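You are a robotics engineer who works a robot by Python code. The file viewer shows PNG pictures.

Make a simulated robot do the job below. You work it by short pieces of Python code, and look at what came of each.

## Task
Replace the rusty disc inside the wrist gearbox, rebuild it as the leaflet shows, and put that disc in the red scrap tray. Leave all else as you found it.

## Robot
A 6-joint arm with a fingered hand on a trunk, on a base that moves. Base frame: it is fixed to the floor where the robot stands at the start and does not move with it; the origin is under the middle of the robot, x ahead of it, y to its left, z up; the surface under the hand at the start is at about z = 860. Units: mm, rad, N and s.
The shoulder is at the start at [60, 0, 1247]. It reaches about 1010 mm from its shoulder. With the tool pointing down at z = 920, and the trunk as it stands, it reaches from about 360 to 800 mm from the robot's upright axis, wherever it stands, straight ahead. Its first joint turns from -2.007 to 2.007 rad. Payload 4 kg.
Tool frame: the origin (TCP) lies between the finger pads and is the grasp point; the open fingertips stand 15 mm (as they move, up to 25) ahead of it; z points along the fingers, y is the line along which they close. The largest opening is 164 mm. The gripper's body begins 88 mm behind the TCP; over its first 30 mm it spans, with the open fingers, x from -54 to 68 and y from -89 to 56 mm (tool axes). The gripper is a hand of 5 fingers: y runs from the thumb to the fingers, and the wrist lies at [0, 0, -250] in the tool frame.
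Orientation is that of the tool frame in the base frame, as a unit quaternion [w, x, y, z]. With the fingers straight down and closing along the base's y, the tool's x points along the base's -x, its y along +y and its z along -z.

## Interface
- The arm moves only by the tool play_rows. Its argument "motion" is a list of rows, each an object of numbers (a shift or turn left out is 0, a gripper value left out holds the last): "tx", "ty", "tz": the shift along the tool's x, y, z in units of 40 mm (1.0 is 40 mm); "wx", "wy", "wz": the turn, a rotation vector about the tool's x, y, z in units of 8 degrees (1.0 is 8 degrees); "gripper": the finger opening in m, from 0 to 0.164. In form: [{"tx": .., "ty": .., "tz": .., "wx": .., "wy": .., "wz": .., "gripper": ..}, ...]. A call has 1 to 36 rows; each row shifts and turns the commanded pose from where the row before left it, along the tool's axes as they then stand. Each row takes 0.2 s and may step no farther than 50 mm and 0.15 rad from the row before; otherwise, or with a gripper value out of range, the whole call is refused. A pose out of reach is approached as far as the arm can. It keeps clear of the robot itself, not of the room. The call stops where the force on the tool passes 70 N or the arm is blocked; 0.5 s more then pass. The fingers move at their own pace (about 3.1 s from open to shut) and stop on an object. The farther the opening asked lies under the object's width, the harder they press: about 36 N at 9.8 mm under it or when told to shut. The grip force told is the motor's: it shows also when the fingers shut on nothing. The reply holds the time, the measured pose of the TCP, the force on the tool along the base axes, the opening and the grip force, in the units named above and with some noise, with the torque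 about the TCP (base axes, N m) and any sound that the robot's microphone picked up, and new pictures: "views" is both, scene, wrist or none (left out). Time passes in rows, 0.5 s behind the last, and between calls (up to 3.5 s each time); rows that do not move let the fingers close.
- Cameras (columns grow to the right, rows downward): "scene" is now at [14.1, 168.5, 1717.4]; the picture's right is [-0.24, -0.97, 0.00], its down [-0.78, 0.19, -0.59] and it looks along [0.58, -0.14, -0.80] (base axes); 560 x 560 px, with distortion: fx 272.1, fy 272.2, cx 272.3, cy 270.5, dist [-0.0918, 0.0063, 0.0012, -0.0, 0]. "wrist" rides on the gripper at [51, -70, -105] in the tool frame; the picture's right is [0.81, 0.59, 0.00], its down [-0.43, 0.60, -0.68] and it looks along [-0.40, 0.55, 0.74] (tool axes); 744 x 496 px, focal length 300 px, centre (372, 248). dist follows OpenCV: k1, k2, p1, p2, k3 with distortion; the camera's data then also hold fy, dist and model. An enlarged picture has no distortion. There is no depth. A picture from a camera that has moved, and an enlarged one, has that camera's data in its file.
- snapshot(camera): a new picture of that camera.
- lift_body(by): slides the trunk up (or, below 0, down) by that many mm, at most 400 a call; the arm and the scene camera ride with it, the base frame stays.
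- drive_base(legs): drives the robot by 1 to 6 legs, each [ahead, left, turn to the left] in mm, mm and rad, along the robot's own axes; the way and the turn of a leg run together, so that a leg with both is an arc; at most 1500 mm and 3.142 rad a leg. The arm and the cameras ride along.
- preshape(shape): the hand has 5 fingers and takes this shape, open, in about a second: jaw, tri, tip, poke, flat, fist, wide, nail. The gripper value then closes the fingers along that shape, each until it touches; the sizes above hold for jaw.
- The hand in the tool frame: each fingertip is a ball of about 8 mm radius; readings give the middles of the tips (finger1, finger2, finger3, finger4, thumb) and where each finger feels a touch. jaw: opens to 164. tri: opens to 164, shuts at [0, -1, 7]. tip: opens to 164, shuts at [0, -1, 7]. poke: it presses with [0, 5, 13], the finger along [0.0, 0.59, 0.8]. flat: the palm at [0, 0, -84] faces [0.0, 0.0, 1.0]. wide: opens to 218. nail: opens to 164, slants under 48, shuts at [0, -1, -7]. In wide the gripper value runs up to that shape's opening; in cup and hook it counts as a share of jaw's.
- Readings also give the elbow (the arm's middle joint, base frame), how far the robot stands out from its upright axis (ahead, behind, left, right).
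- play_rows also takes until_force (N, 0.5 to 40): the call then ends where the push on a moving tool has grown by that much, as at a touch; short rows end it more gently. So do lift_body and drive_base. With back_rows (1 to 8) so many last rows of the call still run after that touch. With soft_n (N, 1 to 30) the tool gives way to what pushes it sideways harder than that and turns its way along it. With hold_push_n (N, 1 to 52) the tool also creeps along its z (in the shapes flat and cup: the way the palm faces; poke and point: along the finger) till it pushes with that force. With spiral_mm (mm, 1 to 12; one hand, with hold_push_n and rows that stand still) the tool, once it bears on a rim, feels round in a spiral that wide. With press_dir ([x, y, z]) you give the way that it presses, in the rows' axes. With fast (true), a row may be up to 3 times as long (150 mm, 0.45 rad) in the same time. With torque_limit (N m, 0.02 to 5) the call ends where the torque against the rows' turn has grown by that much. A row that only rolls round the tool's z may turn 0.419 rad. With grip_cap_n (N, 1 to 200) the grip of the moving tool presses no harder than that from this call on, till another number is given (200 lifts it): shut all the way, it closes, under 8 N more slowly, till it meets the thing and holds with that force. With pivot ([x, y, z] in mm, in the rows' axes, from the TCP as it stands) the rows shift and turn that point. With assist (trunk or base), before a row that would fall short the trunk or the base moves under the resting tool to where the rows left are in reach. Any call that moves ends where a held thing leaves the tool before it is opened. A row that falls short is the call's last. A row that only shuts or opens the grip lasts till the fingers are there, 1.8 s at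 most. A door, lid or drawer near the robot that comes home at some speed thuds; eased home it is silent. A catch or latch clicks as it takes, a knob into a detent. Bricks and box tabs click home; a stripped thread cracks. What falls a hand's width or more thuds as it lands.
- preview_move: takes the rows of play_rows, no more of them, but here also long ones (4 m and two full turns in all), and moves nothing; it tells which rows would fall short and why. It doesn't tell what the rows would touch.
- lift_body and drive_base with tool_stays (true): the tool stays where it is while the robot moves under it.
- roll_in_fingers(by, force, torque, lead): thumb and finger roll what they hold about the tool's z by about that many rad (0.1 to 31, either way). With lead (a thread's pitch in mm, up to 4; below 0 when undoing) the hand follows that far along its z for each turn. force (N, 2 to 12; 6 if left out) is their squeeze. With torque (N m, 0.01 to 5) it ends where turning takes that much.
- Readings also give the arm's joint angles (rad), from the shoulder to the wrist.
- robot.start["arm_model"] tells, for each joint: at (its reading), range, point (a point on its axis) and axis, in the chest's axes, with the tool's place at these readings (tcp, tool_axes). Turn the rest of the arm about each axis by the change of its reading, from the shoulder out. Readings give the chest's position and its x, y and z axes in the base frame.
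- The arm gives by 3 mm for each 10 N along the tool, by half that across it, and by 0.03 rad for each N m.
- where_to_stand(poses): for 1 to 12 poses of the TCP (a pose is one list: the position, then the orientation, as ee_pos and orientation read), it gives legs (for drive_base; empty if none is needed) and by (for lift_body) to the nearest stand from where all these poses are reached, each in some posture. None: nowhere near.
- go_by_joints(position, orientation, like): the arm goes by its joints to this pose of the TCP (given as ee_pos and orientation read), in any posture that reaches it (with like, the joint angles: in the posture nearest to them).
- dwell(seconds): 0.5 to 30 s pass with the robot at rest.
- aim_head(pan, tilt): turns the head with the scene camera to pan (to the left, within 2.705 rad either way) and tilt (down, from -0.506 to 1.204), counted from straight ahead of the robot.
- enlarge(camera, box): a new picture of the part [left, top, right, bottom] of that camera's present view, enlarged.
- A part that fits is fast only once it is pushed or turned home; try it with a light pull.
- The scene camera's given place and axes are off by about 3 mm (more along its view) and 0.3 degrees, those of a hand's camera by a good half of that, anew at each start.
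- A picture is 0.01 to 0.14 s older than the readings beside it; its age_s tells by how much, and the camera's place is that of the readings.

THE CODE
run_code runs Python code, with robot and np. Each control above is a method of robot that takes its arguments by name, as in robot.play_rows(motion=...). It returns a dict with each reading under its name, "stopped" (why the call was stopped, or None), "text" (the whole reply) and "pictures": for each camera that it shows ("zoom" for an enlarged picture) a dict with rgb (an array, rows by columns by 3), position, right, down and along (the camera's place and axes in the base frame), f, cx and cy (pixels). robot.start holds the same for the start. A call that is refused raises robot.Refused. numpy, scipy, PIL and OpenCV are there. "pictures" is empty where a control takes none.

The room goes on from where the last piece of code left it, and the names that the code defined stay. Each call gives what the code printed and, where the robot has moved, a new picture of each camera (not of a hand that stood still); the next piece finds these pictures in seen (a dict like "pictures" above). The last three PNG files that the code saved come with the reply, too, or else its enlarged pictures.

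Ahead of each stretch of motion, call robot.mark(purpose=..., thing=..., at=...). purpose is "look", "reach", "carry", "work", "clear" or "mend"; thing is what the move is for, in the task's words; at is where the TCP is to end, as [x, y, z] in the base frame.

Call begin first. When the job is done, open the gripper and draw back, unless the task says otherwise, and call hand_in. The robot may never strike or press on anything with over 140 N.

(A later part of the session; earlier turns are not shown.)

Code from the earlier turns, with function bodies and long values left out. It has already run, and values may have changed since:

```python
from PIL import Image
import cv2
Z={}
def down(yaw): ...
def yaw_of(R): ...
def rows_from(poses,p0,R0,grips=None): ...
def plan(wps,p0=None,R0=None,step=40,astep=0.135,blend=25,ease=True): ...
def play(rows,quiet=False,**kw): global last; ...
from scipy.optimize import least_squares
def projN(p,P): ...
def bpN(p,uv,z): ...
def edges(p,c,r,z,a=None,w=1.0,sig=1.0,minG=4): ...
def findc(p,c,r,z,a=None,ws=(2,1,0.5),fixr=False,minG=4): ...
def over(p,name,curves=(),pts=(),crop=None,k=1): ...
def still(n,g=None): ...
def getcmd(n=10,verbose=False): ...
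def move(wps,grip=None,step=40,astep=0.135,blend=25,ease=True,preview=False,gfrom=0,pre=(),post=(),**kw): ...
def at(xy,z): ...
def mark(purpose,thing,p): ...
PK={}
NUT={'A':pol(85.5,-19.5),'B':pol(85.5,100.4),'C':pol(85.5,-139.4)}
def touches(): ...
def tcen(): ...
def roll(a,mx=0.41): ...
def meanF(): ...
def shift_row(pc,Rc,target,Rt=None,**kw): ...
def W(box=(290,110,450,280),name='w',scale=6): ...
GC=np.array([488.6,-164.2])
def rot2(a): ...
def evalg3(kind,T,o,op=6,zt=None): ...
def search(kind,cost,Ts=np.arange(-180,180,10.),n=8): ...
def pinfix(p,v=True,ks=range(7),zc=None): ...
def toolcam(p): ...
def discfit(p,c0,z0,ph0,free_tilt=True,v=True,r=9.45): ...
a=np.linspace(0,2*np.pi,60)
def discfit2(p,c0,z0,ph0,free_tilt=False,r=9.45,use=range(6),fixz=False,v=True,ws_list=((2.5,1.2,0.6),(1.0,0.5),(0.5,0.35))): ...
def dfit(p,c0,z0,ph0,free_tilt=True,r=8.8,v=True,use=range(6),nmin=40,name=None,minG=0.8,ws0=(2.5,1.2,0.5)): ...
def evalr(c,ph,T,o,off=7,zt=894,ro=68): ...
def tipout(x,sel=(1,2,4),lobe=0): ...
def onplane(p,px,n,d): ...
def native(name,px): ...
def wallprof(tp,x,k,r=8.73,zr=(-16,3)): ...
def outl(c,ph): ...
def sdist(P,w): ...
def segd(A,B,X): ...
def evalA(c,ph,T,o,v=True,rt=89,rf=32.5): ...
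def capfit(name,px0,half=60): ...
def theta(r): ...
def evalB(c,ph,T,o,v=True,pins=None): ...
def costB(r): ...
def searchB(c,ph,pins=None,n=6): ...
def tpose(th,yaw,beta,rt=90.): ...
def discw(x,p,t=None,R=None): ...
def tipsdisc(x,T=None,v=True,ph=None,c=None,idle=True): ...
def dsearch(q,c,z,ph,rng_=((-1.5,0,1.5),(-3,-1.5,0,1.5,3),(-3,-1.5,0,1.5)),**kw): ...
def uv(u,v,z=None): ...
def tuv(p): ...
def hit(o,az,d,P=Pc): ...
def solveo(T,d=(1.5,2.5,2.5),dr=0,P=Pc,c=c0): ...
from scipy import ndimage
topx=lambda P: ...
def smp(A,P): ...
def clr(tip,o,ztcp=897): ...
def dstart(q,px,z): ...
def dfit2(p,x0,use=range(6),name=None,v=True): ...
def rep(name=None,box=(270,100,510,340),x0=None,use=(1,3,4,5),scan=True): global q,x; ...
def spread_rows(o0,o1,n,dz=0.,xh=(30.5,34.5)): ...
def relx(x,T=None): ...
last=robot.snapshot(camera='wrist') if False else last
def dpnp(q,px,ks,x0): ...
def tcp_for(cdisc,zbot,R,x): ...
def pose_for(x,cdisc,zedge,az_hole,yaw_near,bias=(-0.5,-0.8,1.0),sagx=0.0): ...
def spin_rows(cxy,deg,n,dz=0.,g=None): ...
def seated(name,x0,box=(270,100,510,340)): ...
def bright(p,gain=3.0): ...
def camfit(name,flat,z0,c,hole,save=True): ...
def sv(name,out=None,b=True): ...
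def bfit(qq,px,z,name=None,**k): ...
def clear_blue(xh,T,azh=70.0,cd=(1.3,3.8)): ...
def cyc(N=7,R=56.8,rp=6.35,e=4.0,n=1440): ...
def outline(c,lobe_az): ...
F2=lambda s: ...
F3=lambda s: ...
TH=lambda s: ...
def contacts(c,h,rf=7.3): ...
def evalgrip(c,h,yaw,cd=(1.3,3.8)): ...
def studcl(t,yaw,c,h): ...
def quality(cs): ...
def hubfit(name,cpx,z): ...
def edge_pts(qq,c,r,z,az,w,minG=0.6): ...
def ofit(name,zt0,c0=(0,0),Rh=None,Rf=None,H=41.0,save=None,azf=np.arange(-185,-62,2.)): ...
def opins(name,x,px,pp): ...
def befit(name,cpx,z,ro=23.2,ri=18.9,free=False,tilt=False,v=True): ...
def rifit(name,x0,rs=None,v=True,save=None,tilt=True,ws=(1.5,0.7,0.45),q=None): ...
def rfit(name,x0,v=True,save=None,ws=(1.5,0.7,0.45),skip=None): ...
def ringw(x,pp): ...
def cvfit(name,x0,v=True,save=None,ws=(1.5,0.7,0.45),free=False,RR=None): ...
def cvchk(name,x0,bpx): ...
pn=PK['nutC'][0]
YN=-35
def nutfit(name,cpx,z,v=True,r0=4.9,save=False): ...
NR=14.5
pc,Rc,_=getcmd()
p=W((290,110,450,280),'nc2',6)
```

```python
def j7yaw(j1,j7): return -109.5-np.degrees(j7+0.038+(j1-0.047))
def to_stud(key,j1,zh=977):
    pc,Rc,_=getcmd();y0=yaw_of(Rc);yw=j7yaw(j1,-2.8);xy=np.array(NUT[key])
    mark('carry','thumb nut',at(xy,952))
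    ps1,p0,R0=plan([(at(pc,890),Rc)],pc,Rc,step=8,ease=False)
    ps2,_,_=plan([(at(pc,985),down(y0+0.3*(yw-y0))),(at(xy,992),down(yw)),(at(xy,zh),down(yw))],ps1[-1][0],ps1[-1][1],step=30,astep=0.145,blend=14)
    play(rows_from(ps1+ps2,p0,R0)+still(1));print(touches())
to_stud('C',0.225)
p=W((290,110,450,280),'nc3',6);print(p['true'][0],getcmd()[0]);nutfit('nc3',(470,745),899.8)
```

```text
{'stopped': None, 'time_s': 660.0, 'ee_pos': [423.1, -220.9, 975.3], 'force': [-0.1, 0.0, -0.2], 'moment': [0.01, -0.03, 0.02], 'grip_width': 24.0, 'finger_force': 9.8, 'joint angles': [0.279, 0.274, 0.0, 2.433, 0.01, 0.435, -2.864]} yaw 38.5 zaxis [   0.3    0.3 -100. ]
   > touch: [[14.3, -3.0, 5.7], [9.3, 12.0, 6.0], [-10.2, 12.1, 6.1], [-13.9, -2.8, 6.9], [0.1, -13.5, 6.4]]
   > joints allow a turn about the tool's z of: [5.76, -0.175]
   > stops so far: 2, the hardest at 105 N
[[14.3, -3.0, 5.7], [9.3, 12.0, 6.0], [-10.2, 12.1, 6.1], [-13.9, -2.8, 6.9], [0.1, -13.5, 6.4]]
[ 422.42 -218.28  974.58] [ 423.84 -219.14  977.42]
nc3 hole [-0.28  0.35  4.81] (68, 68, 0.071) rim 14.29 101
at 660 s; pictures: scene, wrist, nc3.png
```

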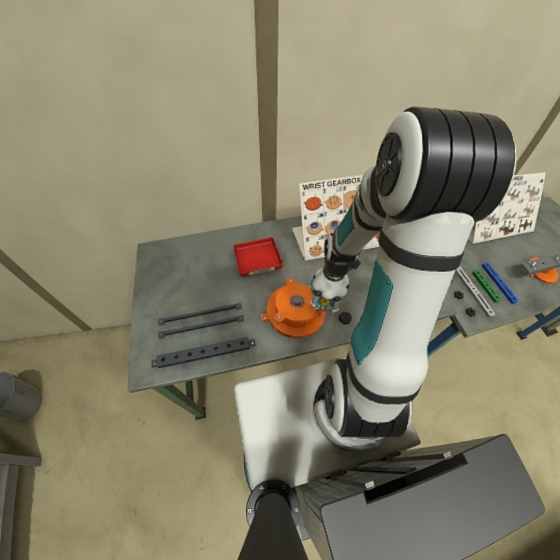

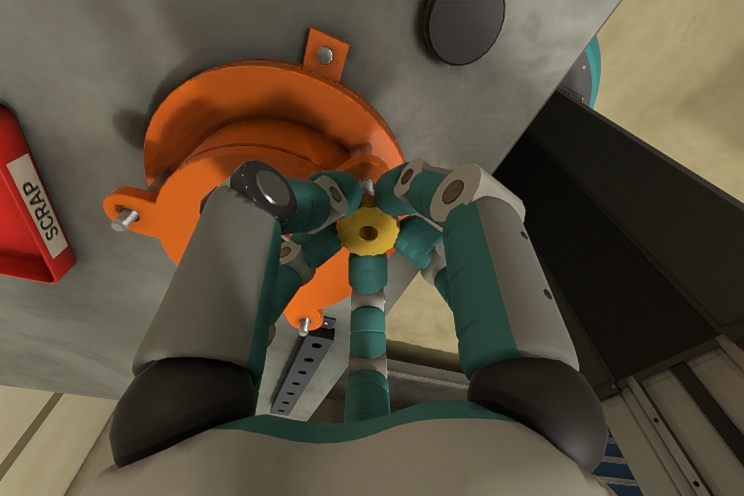

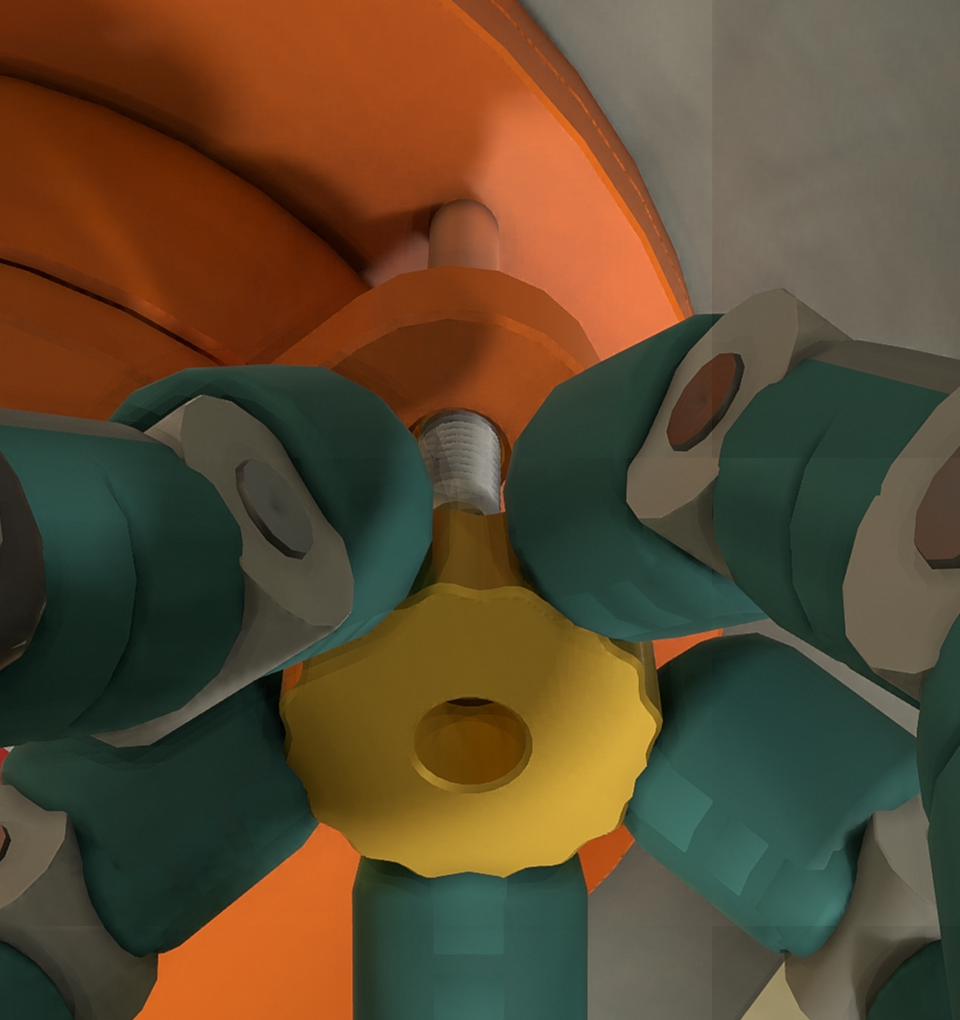

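```python
def studfit(name,zt,v=True,save=None):
    """stud under the tool from the ear's round end, the ear hole and the stud's foot; zt = TCP height guess"""
    p=Z[name];qq=bright(toolcam(p));t,R=p['true'];M=R@down(0).T;up=M.T@[0,0,1]
    x=np.array([0.5,0.,zt])   # stud axis in toolcam at the cover's top, TCP height
    def cen(y,zw):
        c=np.array([y[0],y[1],900+ZC-y[2]]);return c+up*(zw-ZC)
    parts=[(ZC,5.25,np.arange(-180,-70,4.)),(ZB,4.0,np.arange(-190,-60,5.))]
    for w in (1.6,0.9,0.5):
        E=[]
        for zw,r_,az in parts:
            c=cen(x,zw);E.append(edges(qq,c[:2],r_,c[2],az,w,minG=0.6))
        def f(y):
            out=[np.linalg.norm(bpN(qq,e,cen(y,zw)[2])[:,:2]-cen(y,zw)[:2],axis=1)-r_ for e,(zw,r_,az) in zip(E,parts) if len(e)]
            return np.r_[np.concatenate(out),(y[2]-zt)*0.3]
        s=least_squares(f,x,loss='cauchy',f_scale=0.2);x=s.x
    if v: print(name,'stud',x,'top at',cen(x,944)[:2],[len(e) for e in E],'%.3f'%np.median(np.abs(s.fun)))
    if save: over(qq,save,pts=E,crop=(330,150,620,560),k=2)
    return x,cen(x,944)[:2]
ZC=930.5;ZB=882.0
xs,st=studfit('nc3',975.3,save='t1')
p=W((60,10,480,350),'nc4',3);qq=toolcam(p);t,R=p['true'];M=R@down(0).T
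S={k:np.r_[GC+rot2(az)@[85,0],944] for k,az in (('A',-19.4),('B',100.6),('C',-139.4))}
X=[];PX=[]
for k in 'AB':
    xx,uvv,qo=findc(p,S[k][:2],2.96,944,a=np.arange(0,360,10.),ws=(2.0,1.0,0.5,0.3),minG=1,fixr=True);print(k,xx[:2]-S[k][:2],qo,projN(p,np.r_[xx[:2],944]))
```

```text
nc3 stud [  0.21  -1.67 970.3 ] top at [ 0.25 -1.64] [22, 26] 0.071
A [-0.59  1.52] (36, 36, 0.025) [171.75 653.3 ]
B [-0.26  1.77] (35, 35, 0.047) [729.27 973.63]
at 660 s; pictures: t1.png, nc4.png
```

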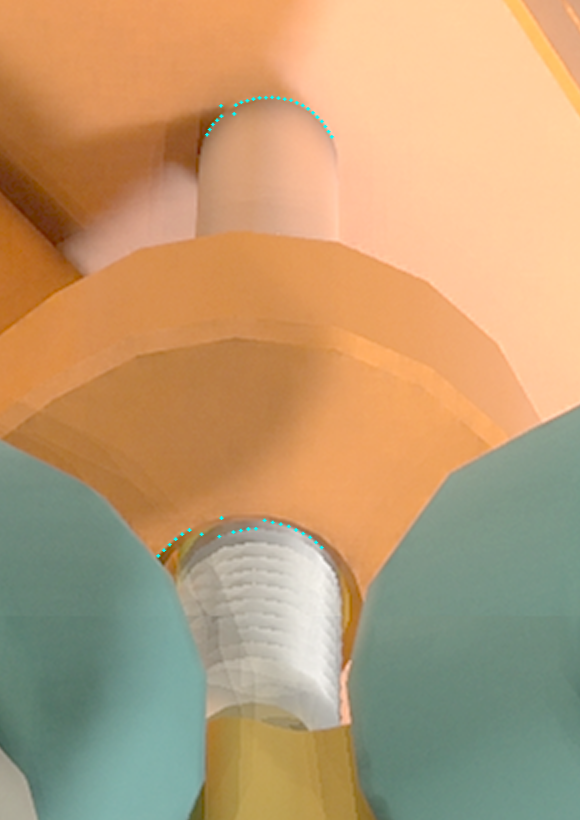

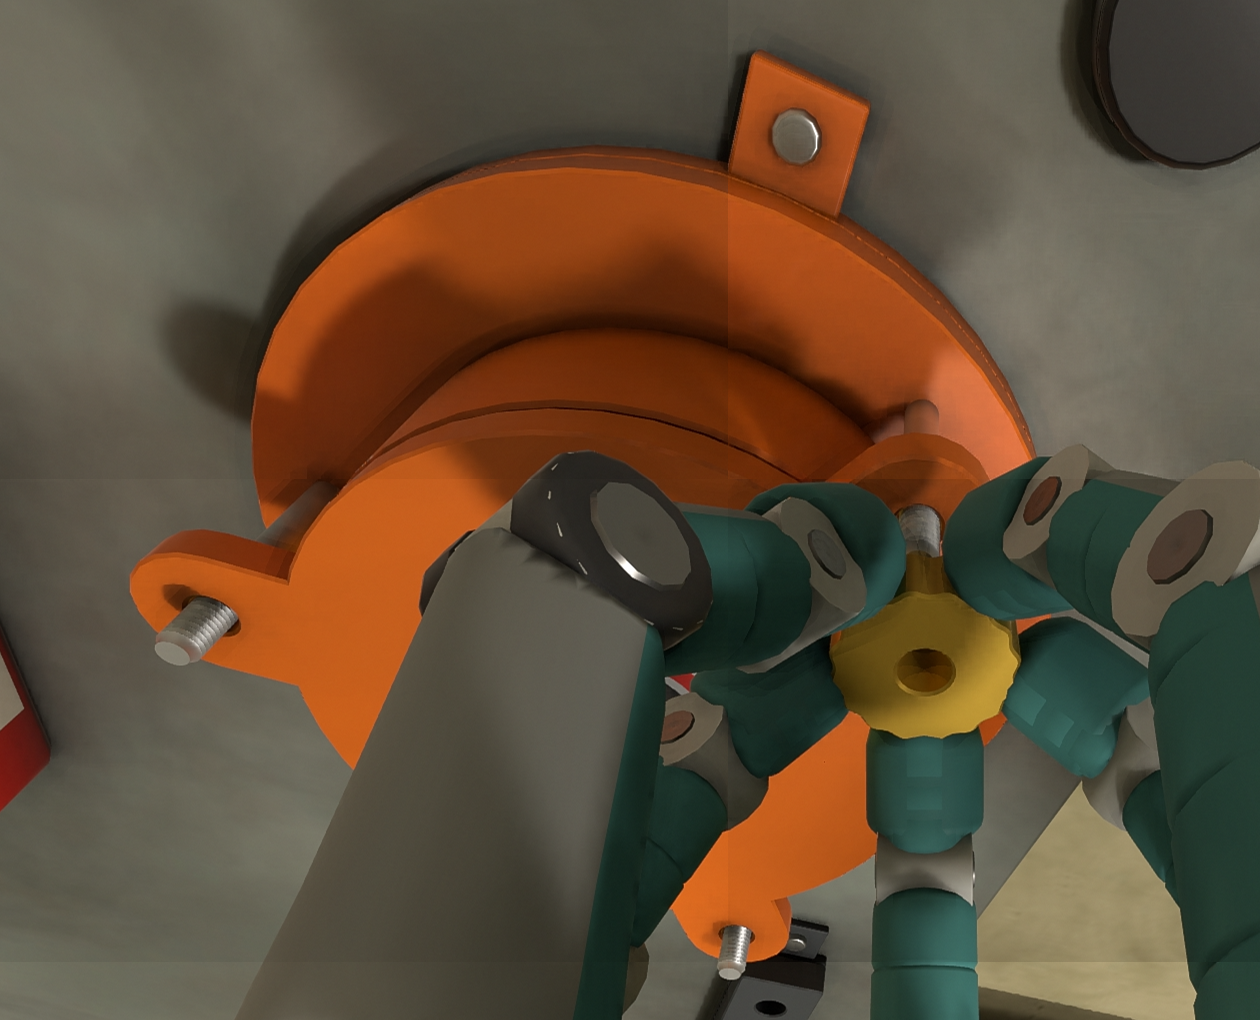

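```python
pc,Rc,_=getcmd()
t2=pc[:2]+[1.5,0.2]
move([(at(t2,966),Rc),(at(t2,947),Rc)],step=3.4,blend=0,until_force=2)
print(touches(),getcmd()[0])
p=W((290,110,450,280),'nc5',6);print(p['true'][0]);nutfit('nc5',(470,745),899.8)
```

```text
{'stopped': "stopped in row 7: the force on the tool changed by as much as was asked; the commanded pose now lies on the row's line, as far along as the tool got", 'time_s': 661.9, 'ee_pos': [425.2, -219.2, 960.6], 'force': [-3.4, -1.0, -0.8], 'moment': [-0.07, 0.04, -0.02], 'grip_width': 24.0, 'finger_force': 10.2, 'joint angles': [0.272, 0.325, 0.0, 2.424, 0.009, 0.393, -2.855]} yaw 38.5 zaxis [   0.2    0.1 -100. ]
   > touch: [[14.4, -3.5, 7.3], [9.4, 11.6, 6.2], [-10.5, 11.8, 6.2], [-14.2, -3.5, 6.3], [0.0, -11.9, 6.0]]
   > joints allow a turn about the tool's z of: [5.76, -0.175]
   > stops so far: 2, the hardest at 105 N
   > stopped in row 7: the force on the tool changed by as much as was asked; the commanded pose now lies on the row's line, as far along as the tool got
[[14.4, -3.5, 7.3], [9.4, 11.6, 6.2], [-10.5, 11.8, 6.2], [-14.2, -3.5, 6.3], [0.0, -11.9, 6.0]] [ 425.32 -218.85  960.49]
[ 423.62 -218.42  959.89]
nc5 hole [-0.45  0.22  4.81] (69, 69, 0.063) rim 14.27 96
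at 662 s; pictures: scene, wrist, nc5.png
```

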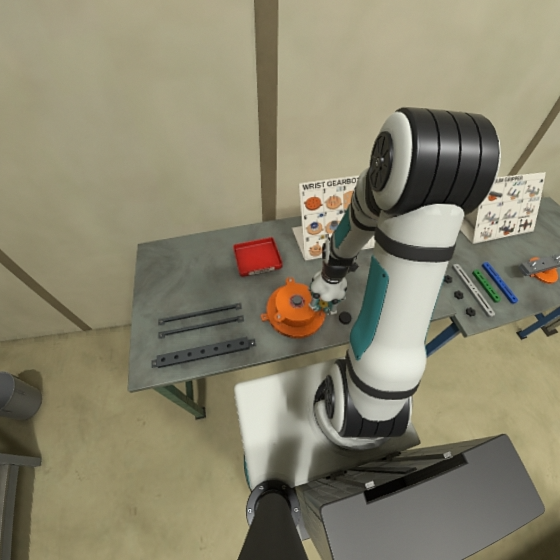

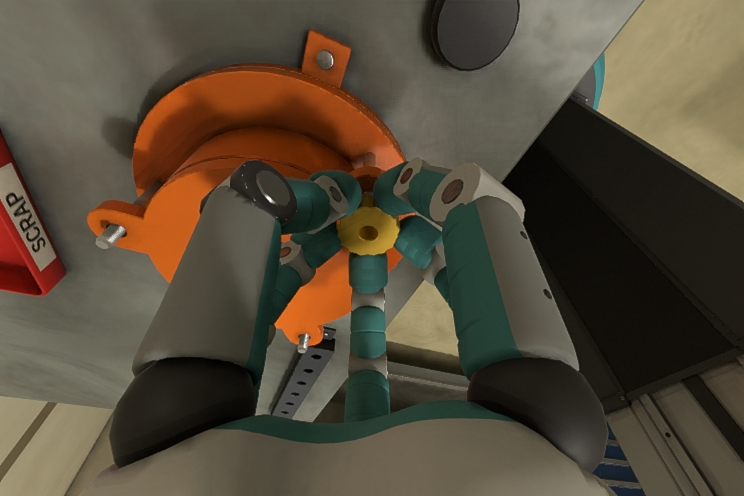

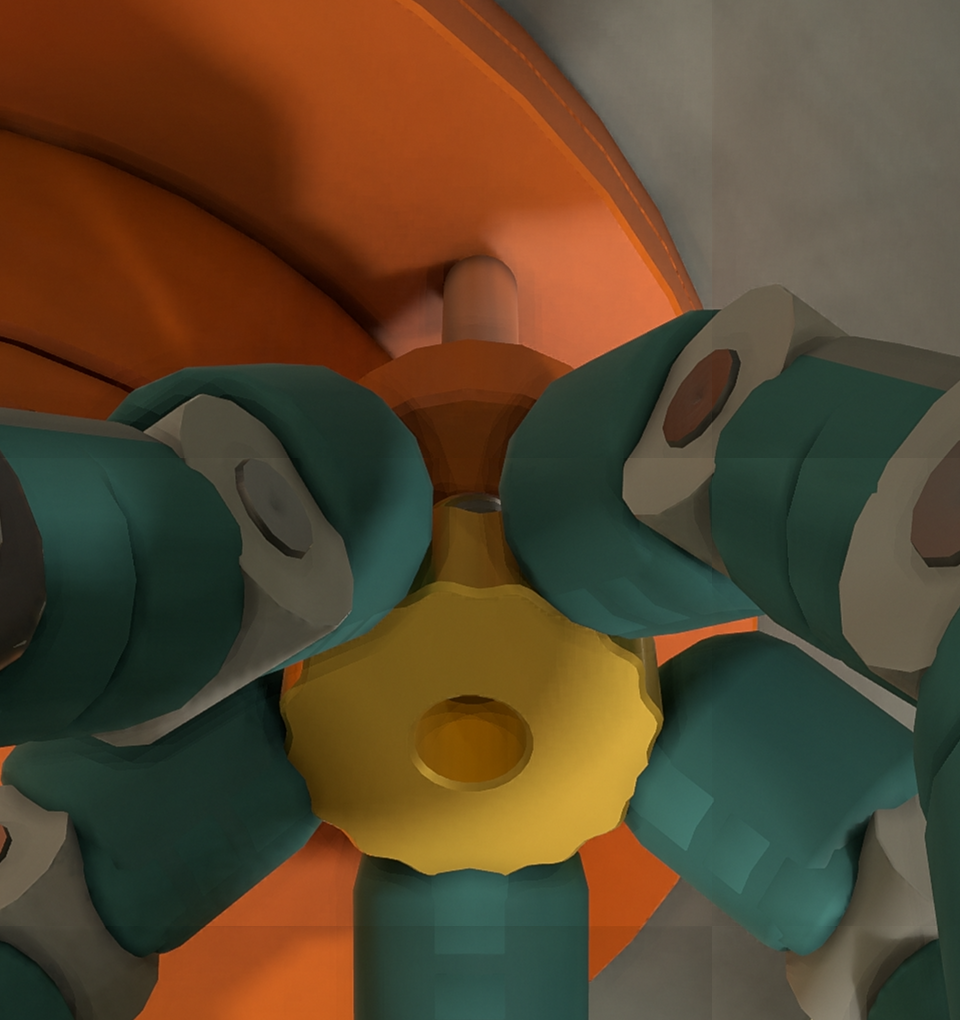

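```python
pc,Rc,_=getcmd()
t2=pc[:2]+[-1.0,-0.3]
move([(at(t2,pc[2]-1),Rc),(at(t2,947),Rc)],step=2.5,blend=0,until_force=3)
print(touches(),getcmd()[0])
p=W((290,110,450,280),'nc6',6);print(p['true'][0]);nutfit('nc6',(470,745),899.8)
```

```text
{'stopped': "stopped in row 5: the force on the tool changed by as much as was asked; the commanded pose now lies on the row's line, as far along as the tool got", 'time_s': 663.5, 'ee_pos': [425.0, -219.5, 953.0], 'force': [-0.3, -2.4, -2.6], 'moment': [-0.04, -0.02, -0.01], 'grip_width': 23.9, 'finger_force': 10.3, 'joint angles': [0.274, 0.344, 0.0, 2.424, 0.009, 0.374, -2.857]} yaw 38.5 zaxis [   0.2    0.1 -100. ]
   > touch: [[14.2, -3.9, 6.8], [9.6, 11.6, 6.1], [-9.0, 11.7, 5.5], [-14.5, -2.9, 7.2], [0.0, -14.5, 6.2]]
   > joints allow a turn about the tool's z of: [5.76, -0.175]
   > stops so far: 2, the hardest at 105 N
   > stopped in row 5: the force on the tool changed by as much as was asked; the commanded pose now lies on the row's line, as far along as the tool got
[[14.2, -3.9, 6.8], [9.6, 11.6, 6.1], [-9.0, 11.7, 5.5], [-14.5, -2.9, 7.2], [0.0, -14.5, 6.2]] [ 424.4  -218.8   953.78]
[ 425.39 -219.36  952.65]
nc6 hole [-0.53  0.14  4.79] (69, 69, 0.069) rim 14.25 91
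at 663 s; pictures: scene, wrist, nc6.png
```

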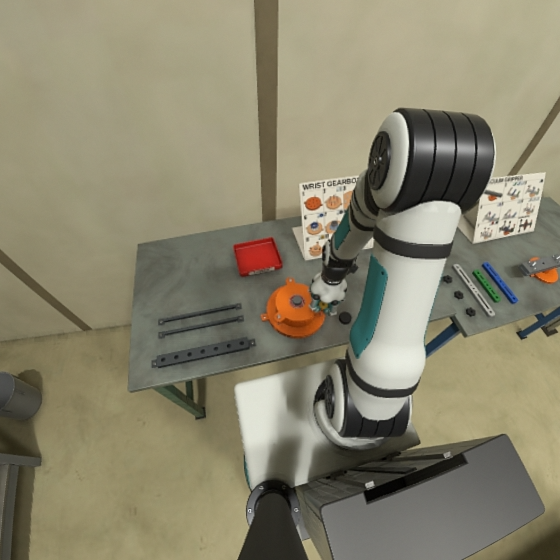

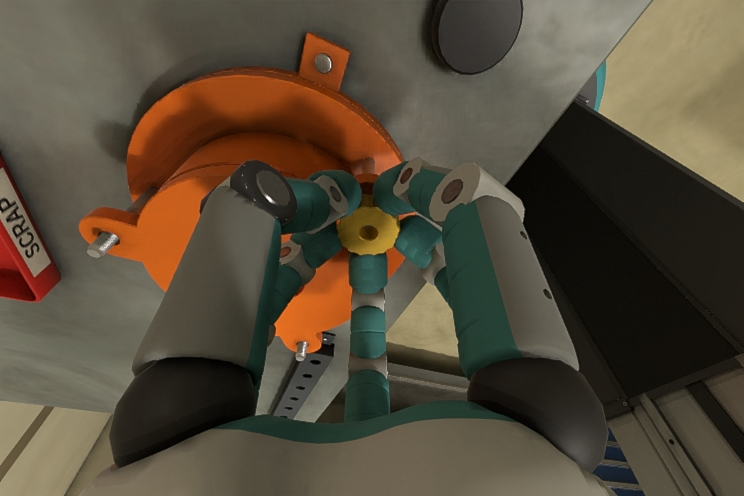

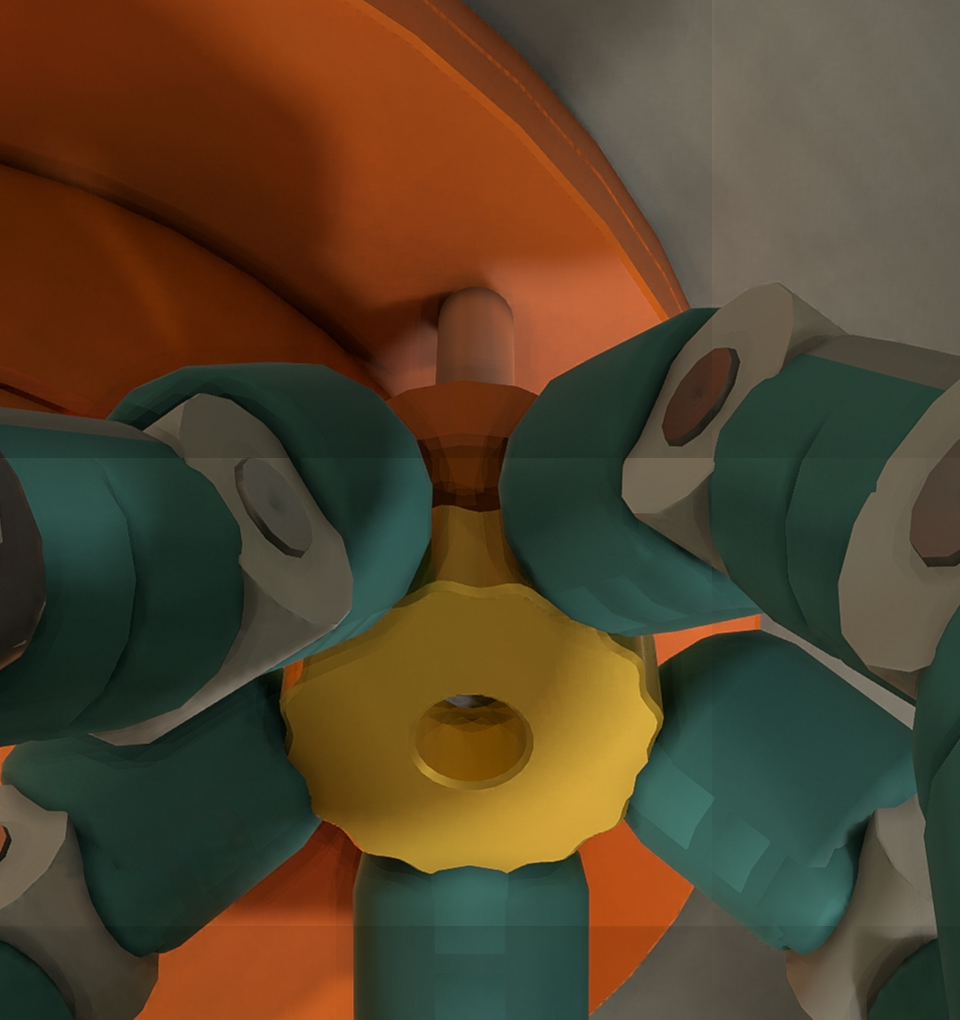

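```python
def screw_rows(ang):
    rows=roll(ang)
    for r_ in rows: r_['tz']=np.radians(r_['wz']*8)/(2*np.pi)*1.25/40
    return rows
def heard(): return [l for l in last['text'].split('\n') if 'heard' in l or 'sound' in l]
def nrep():
    F=meanF();print('stop',last['stopped'],'t',last['time_s'],last['ee_pos'],'F',F,'M',last['moment'],'w',last['grip_width'],'j7',last['joint angles'][6],heard(),tcen()[:2] if sum(t is not None for t in touches())>2 else touches())
pc,Rc,_=getcmd();xyC=pc[:2]+[0,-0.5]
mark('work','thumb nut',at(xyC,947))
j7=last['joint angles'][6]
play([shift_row(pc,Rc,at(xyC,pc[2]-1.5),Rc)]+screw_rows(2.82-j7)+still(2),quiet=True);nrep()
turns=(2.82-j7)/6.283
p=W((290,110,450,280),'nc7',6);print(p['true'][0],getcmd()[0]);nutfit('nc7',(470,745),899.8)
```

```text
stop None t 667.3 [424.9, -220.1, 950.3] F [0.6  0.12 1.72] M [-0.02, 0.0, 0.04] w 24.5 j7 2.813 [] (array([-0.29,  1.02, 14.35]), np.float64(6.34))
[ 424.81 -219.2   951.2 ] [ 424.43 -219.51  950.81]
nc7 hole [-0.18  0.28  4.51] (56, 56, 0.125) rim 14.58 99
at 667 s; pictures: scene, wrist, nc7.png
```

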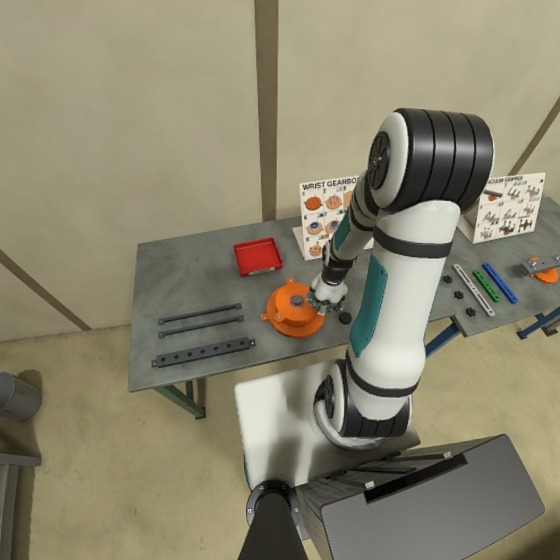

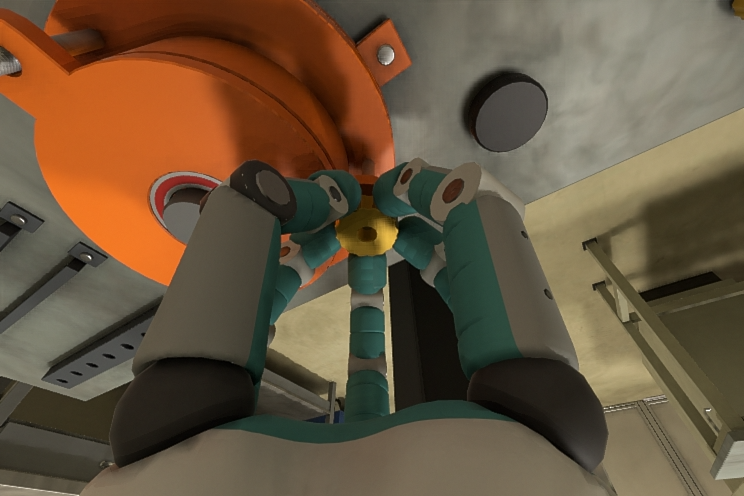

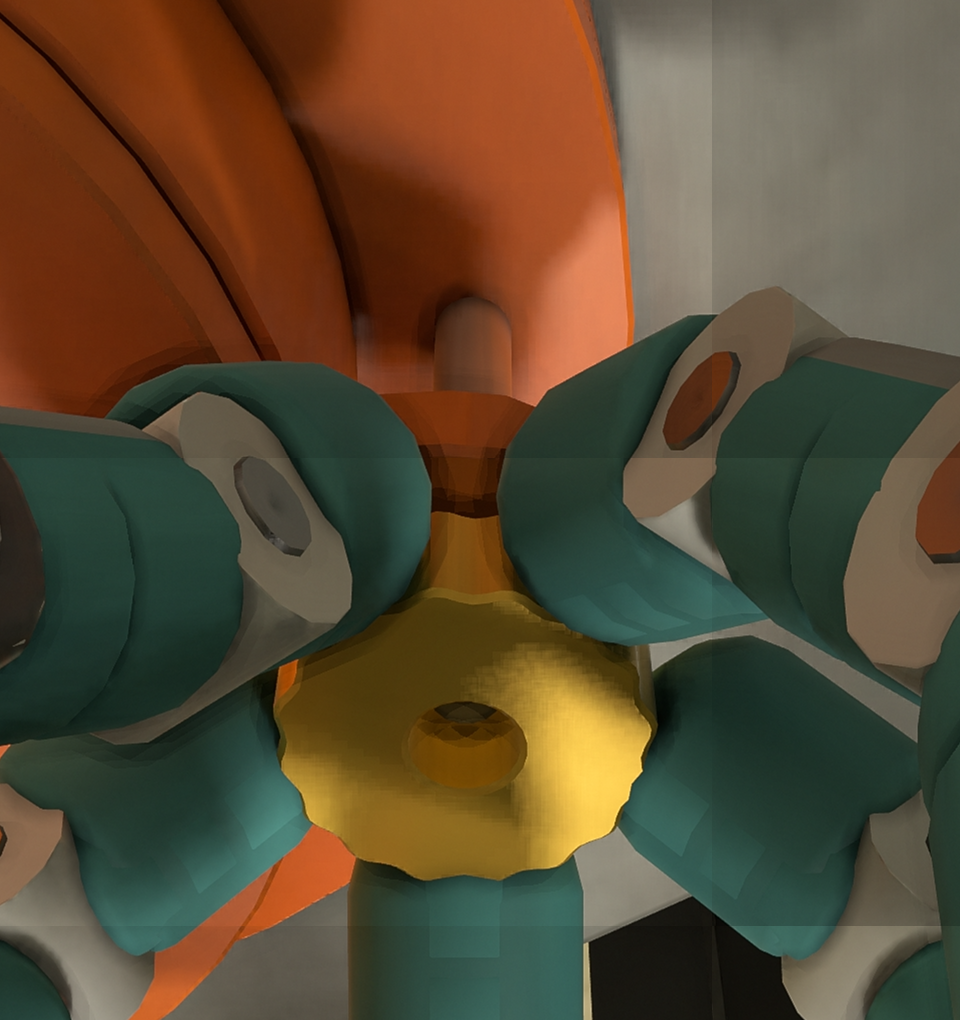

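```python
def back_rows_():
    j7=last['joint angles'][6];return [{'gripper':0.038}]+roll(-(j7+2.8))+[{'gripper':0.0}]
def do_stroke():
    global turns
    play(back_rows_()+screw_rows(5.6)+still(2),quiet=True,grip_cap_n=10);turns+=5.6/6.283;print('turns %.2f'%turns,end=' ');nrep()
do_stroke()
if not last['stopped']: do_stroke()
p=W((290,110,450,280),'nc8',6);print(p['true'][0],getcmd()[0])
```

```text
turns 1.79 stop None t 675.9 [425.3, -218.8, 949.5] F [-1.18  2.33  0.17] M [0.03, 0.01, 0.01] w 24.4 j7 2.794 [] (array([ 0.03,  0.61, 14.09]), np.float64(6.299999999999999))
turns 2.69 stop None t 684.9 [424.1, -219.0, 948.4] F [-0.68 -1.87  0.13] M [-0.02, 0.03, 0.04] w 23.2 j7 2.808 [] (array([-0.35, -0.11, 14.44]), np.float64(6.540000000000001))
[ 422.95 -218.59  949.65] [ 424.21 -219.43  948.71]
at 685 s; pictures: scene, wrist, nc8.png
```

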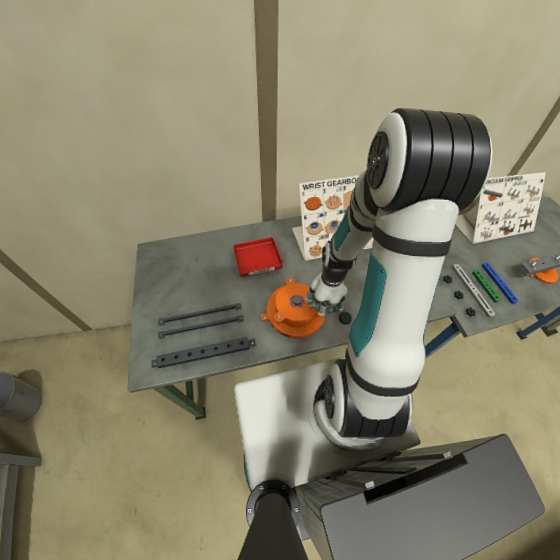

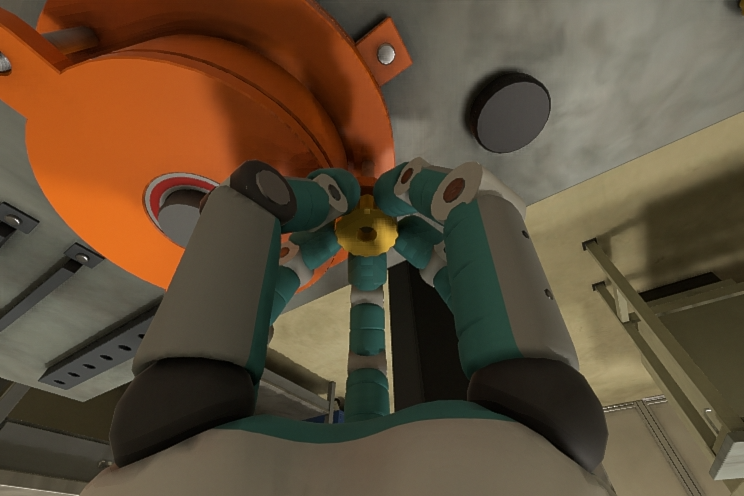

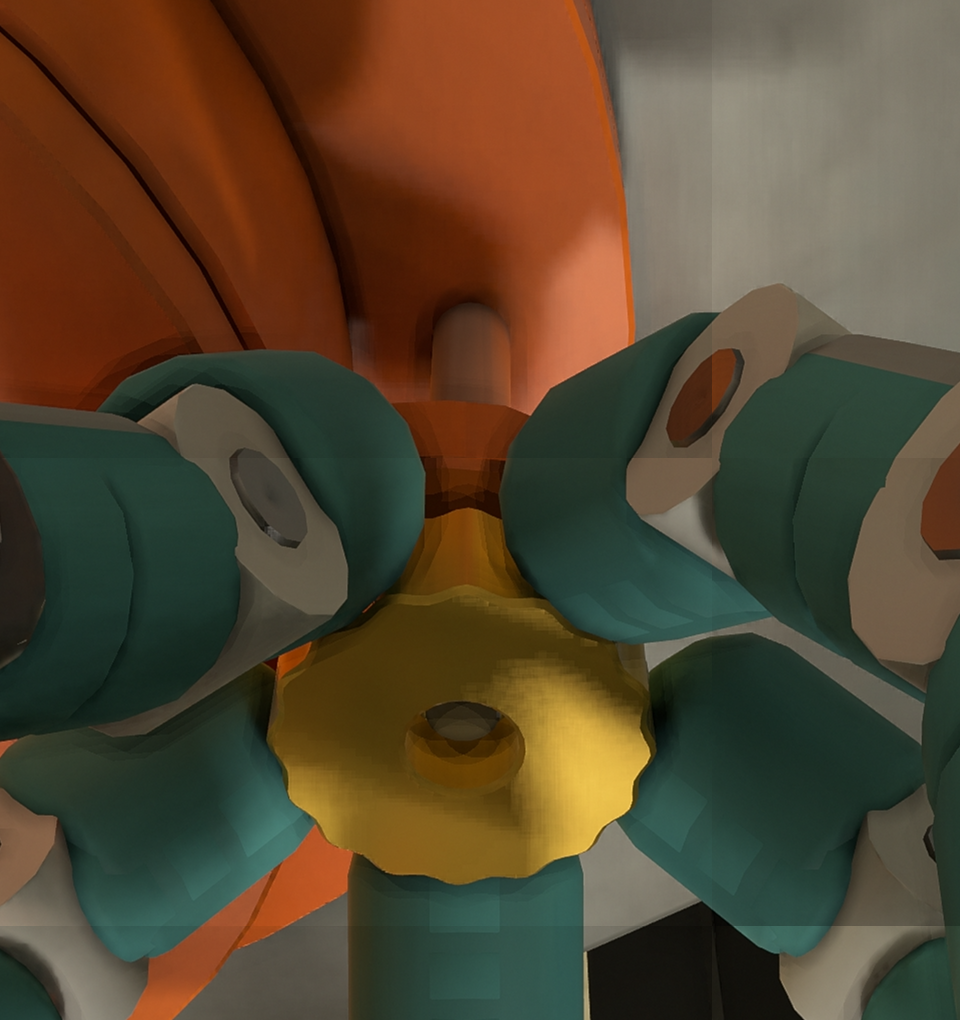

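```python
def tight_stroke(tl=0.15):
    global turns
    play(back_rows_(),quiet=True,grip_cap_n=10);j0=last['joint angles'][6]
    play(screw_rows(2.8-j0)+still(2),quiet=True,torque_limit=tl);turns+=(last['joint angles'][6]-j0)/6.283;print('turns %.2f'%turns,end=' ');nrep()
tight_stroke()
if not last['stopped']: tight_stroke()
p=W((290,110,450,280),'nc9',6);print(p['true'][0],getcmd()[0]);print(last['text'])
```

```text
turns 3.57 stop None t 694.0 [425.1, -219.8, 946.8] F [ 0.66  0.26 -0.52] M [0.04, -0.03, 0.03] w 22.7 j7 2.791 [] (array([-0.32,  0.81, 14.59]), np.float64(6.92))
turns 4.46 stop stopped in row 17: the torque grew by the amount asked; the commanded pose is now the measured one t 703.6 [424.5, -219.7, 945.2] F [-0.33  1.24 -0.05] M [0.02, -0.03, 0.21] w 21.9 j7 2.777 [] (array([-0.46,  0.38, 14.54]), np.float64(5.18))
[ 424.42 -218.29  946.2 ] [ 424.14 -219.28  945.54]
time_s: 703.6
ee_pos: [424.5, -219.7, 945.2]
orientation: [0.002, -0.611, 0.792, 0.003]
force: [-0.2, 0.5, -0.1]
mean force: [-0.33, 1.24, -0.05]
moment: [0.02, -0.03, 0.21]
grip_width: 21.9
finger_force: 10.2
shape: jaw
fingertips: [[14.3, -5.8, 5.0], [10.7, 13.1, 5.0], [-10.3, 14.0, 4.5], [-16.6, -3.6, 6.4], [0.0, -15.6, 5.9]]
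touch: [[13.5, -4.5, 5.5], [9.4, 10.6, 4.6], [-8.7, 12.7, 5.3], [-14.2, -3.9, 5.4], [0.3, -14.1, 5.1]]
joint angles: [0.276, 0.37, 0.0, 2.417, 0.016, 0.36, 2.777]
elbow: [282.0, -118.9, 1564.2]
joints allow a turn about the tool's z of: [0.175, -5.76]
trunk travel left (down, up): [-775.0, 215.0]
robot x, y, heading: [87.1, -4.8, -0.332]
stands out: [488.0, 329.0, 319.0, 314.0]
chest position: [89.4, -7.1, 1246.7]
chest axes: [[0.9456, -0.3255, -0.0011], [0.3255, 0.9456, -0.0005], [0.0012, 0.0002, 1.0]]
head pan, tilt: [-0.241, 0.934]
stops so far: 2, the hardest at 105 N
stopped in row 17: the torque grew by the amount asked; the commanded pose is now the measured one
at 704 s; pictures: scene, wrist, nc9.png
```

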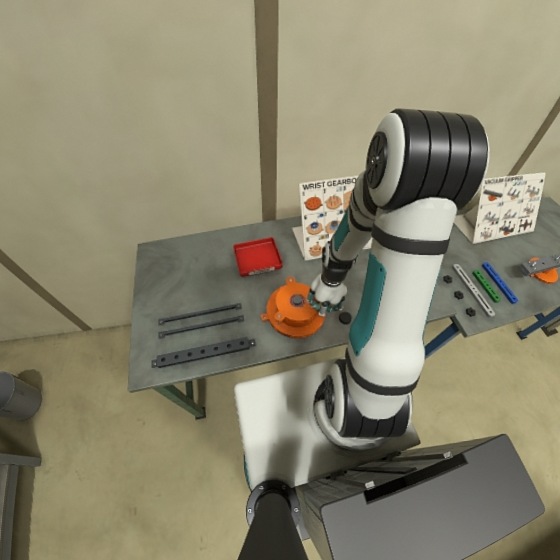

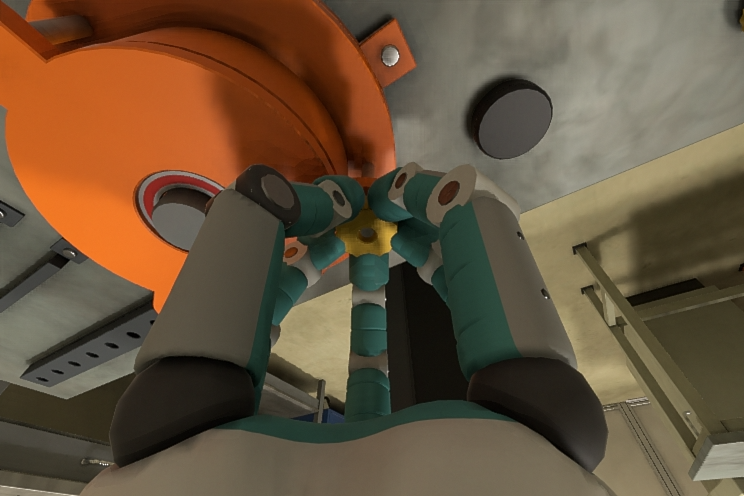

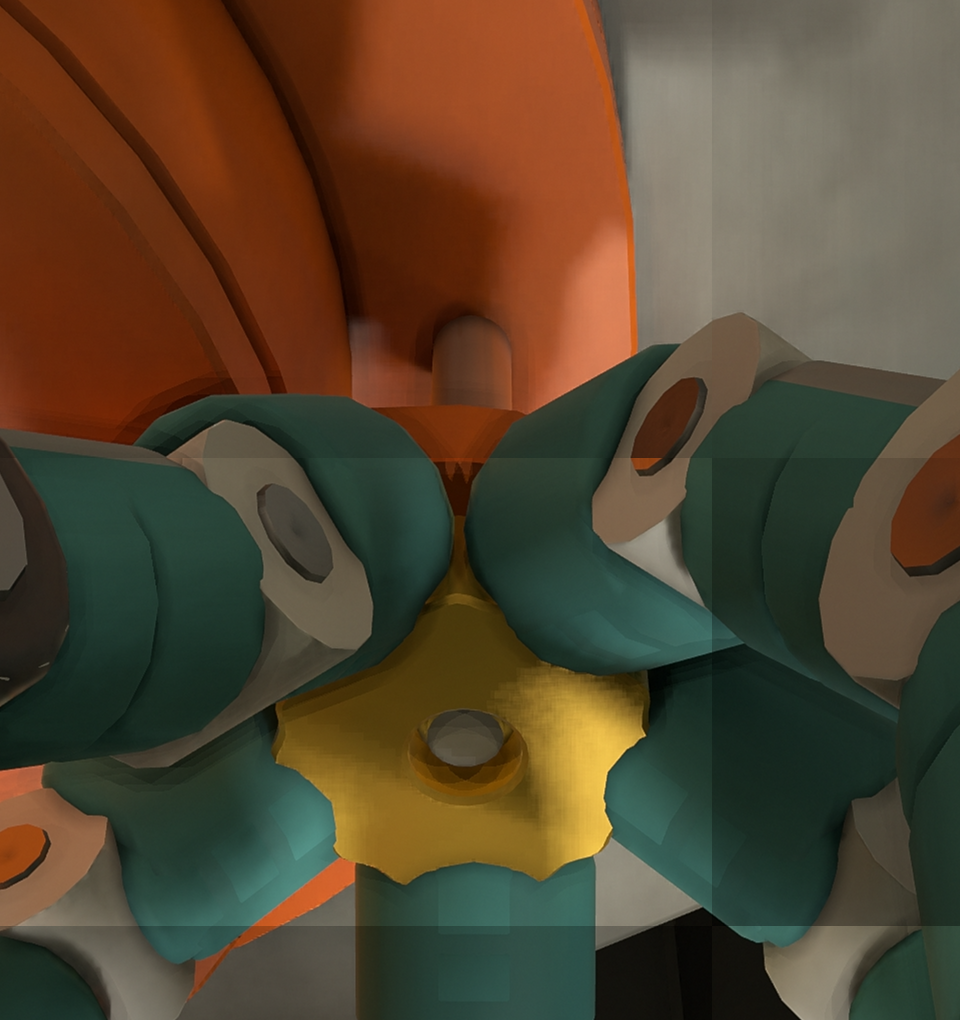

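```python
def nutdepth(name,cpx,z,save=None):
    qq=bright(toolcam(Z[name]));c=bpN(qq,np.array(cpx,float),z)
    xx,uvv,qo=findc(qq,c,4.8,z,a=np.arange(0,360,5.),ws=(0.5,0.35,0.25),minG=0.3,fixr=True)
    best=None
    g=cv2.GaussianBlur(cv2.cvtColor(np.ascontiguousarray(qq['rgb']),cv2.COLOR_RGB2LAB).astype(np.float32),(0,0),1.0)
    az=np.radians(np.arange(-5,115,4.));ds=np.arange(1.0,8,0.05);sc=[]
    for d in ds:
        f=lambda r_:np.stack([ndimage.map_coordinates(g[...,k],projN(qq,np.c_[xx[:2]+r_*np.c_[np.cos(az),np.sin(az)],0*az+z-d])[:,::-1].T,order=1) for k in range(3)],-1)
        sc.append(np.linalg.norm(f(2.8)-f(3.1),axis=1).mean())
    d=ds[int(np.argmax(sc))];print(name,'hole',xx[:2],qo,'stud top %.2f below the nut top'%d)
    over(qq,save or name+'o',curves=[np.c_[xx[:2]+r_*np.c_[np.cos(a),np.sin(a)],0*a+z-d_] for r_,d_ in ((4.8,0),(2.96,d))],crop=(380,660,560,830),k=3)
    return d
nutdepth('nB0',(456,740),901,'t1');nutdepth('n2',(467,745),901,'t2');nutdepth('nc9',(467,756),901,'t3');nutdepth('n4',(467,745),901,'t4')
Image.fromarray(np.hstack([np.array(Image.open('t%d.png'%k)) for k in (1,2,4,3)])).save('t5.png')
```

```text
nB0 hole [-0.29 -1.5 ] (71, 71, 0.046) stud top 2.95 below the nut top
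n2 hole [-0.69 -0.42] (71, 71, 0.054) stud top 2.95 below the nut top
nc9 hole [0.07 0.34] (67, 67, 0.102) stud top 2.50 below the nut top
n4 hole [-0.79 -1.02] (50, 50, 0.121) stud top 2.90 below the nut top
at 704 s; pictures: t2.png, t3.png, t4.png
```

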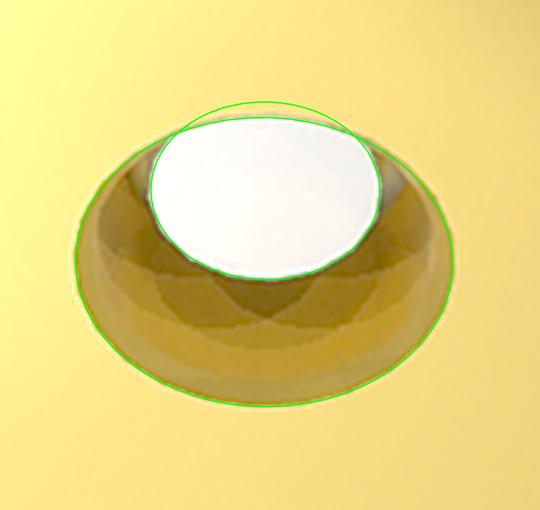

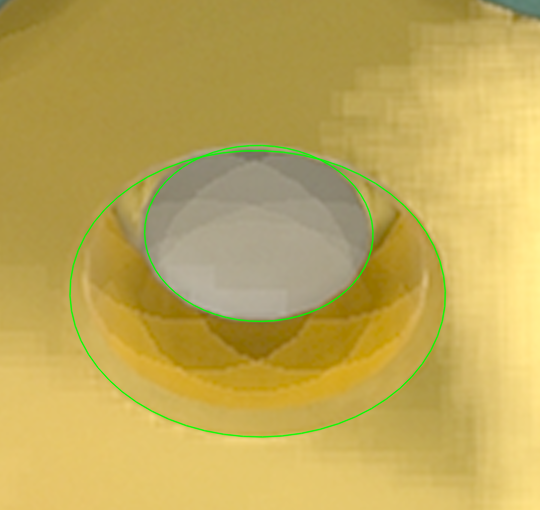

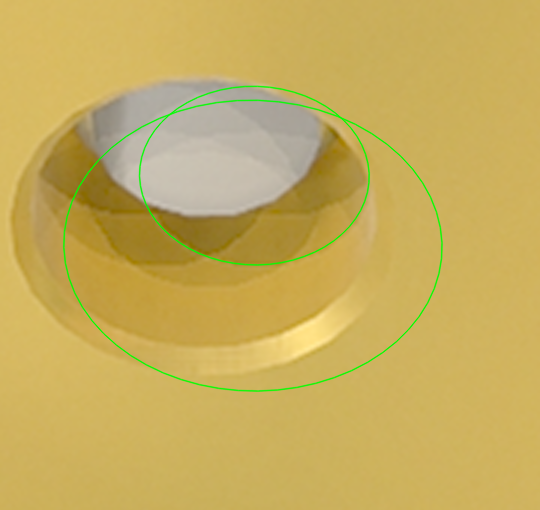

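```python
def yawpath(wps,dyaw,step=32,amax=0.36,blend=18,hold=2):
    """rows along wps (positions) while the tool, pointing down, turns by dyaw degrees (any size)"""
    pc,Rc,_=getcmd();y0=yaw_of(Rc)
    for st in (step,step*0.85,step*0.7,step*0.6,step*0.5):
        ps,p0,R0=plan([(w,Rc) for w in wps],pc,Rc,step=st,blend=blend)
        n=len(ps);w=np.ones(n);w[0]=0.4;w[max(1,n-hold-1)]=0.5;w[n-hold:]=0
        if abs(np.radians(dyaw))/w.sum()<=amax: break
    ys=y0+dyaw*np.cumsum(w)/w.sum()
    return rows_from([(P,down(y)) for (P,_),y in zip(ps,ys)],p0,R0),y0
def to_nut(key,YN=-35):
    pn=PK[key][0];pc,Rc,_=getcmd();j7=last['joint angles'][6];j1=last['joint angles'][0]
    mark('clear','thumb nut',at(pc,980));play([{'gripper':0.043}],quiet=True)
    mark('reach','thumb nut',at(pn,877))
    ycur=j7yaw(j1,j7);ycur+=((yaw_of(Rc)-ycur+180)%360-180)
    rows,_=yawpath([at(pc,985),at(pn,975),at(pn,897)],YN-ycur)
    print(len(rows));play(rows,fast=True)
to_nut('nutA')
p=W((290,110,450,280),'na1',6);print(p['true'][0])
```

```text
16
{'stopped': None, 'time_s': 709.5, 'ee_pos': [323.9, -406.6, 897.5], 'force': [0.0, -0.2, 0.3], 'moment': [0.01, 0.0, 0.0], 'grip_width': 41.6, 'finger_force': 0.0, 'joint angles': [0.796, 0.62, 0.0, 2.154, -0.009, 0.368, -2.08]} yaw -34.9 zaxis [  -0.4   -0.1 -100. ]
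   > joints allow a turn about the tool's z of: [5.061, -0.873]
   > stops so far: 2, the hardest at 105 N
[ 322.81 -405.57  898.51]
at 710 s; pictures: scene, wrist, na1.png
```

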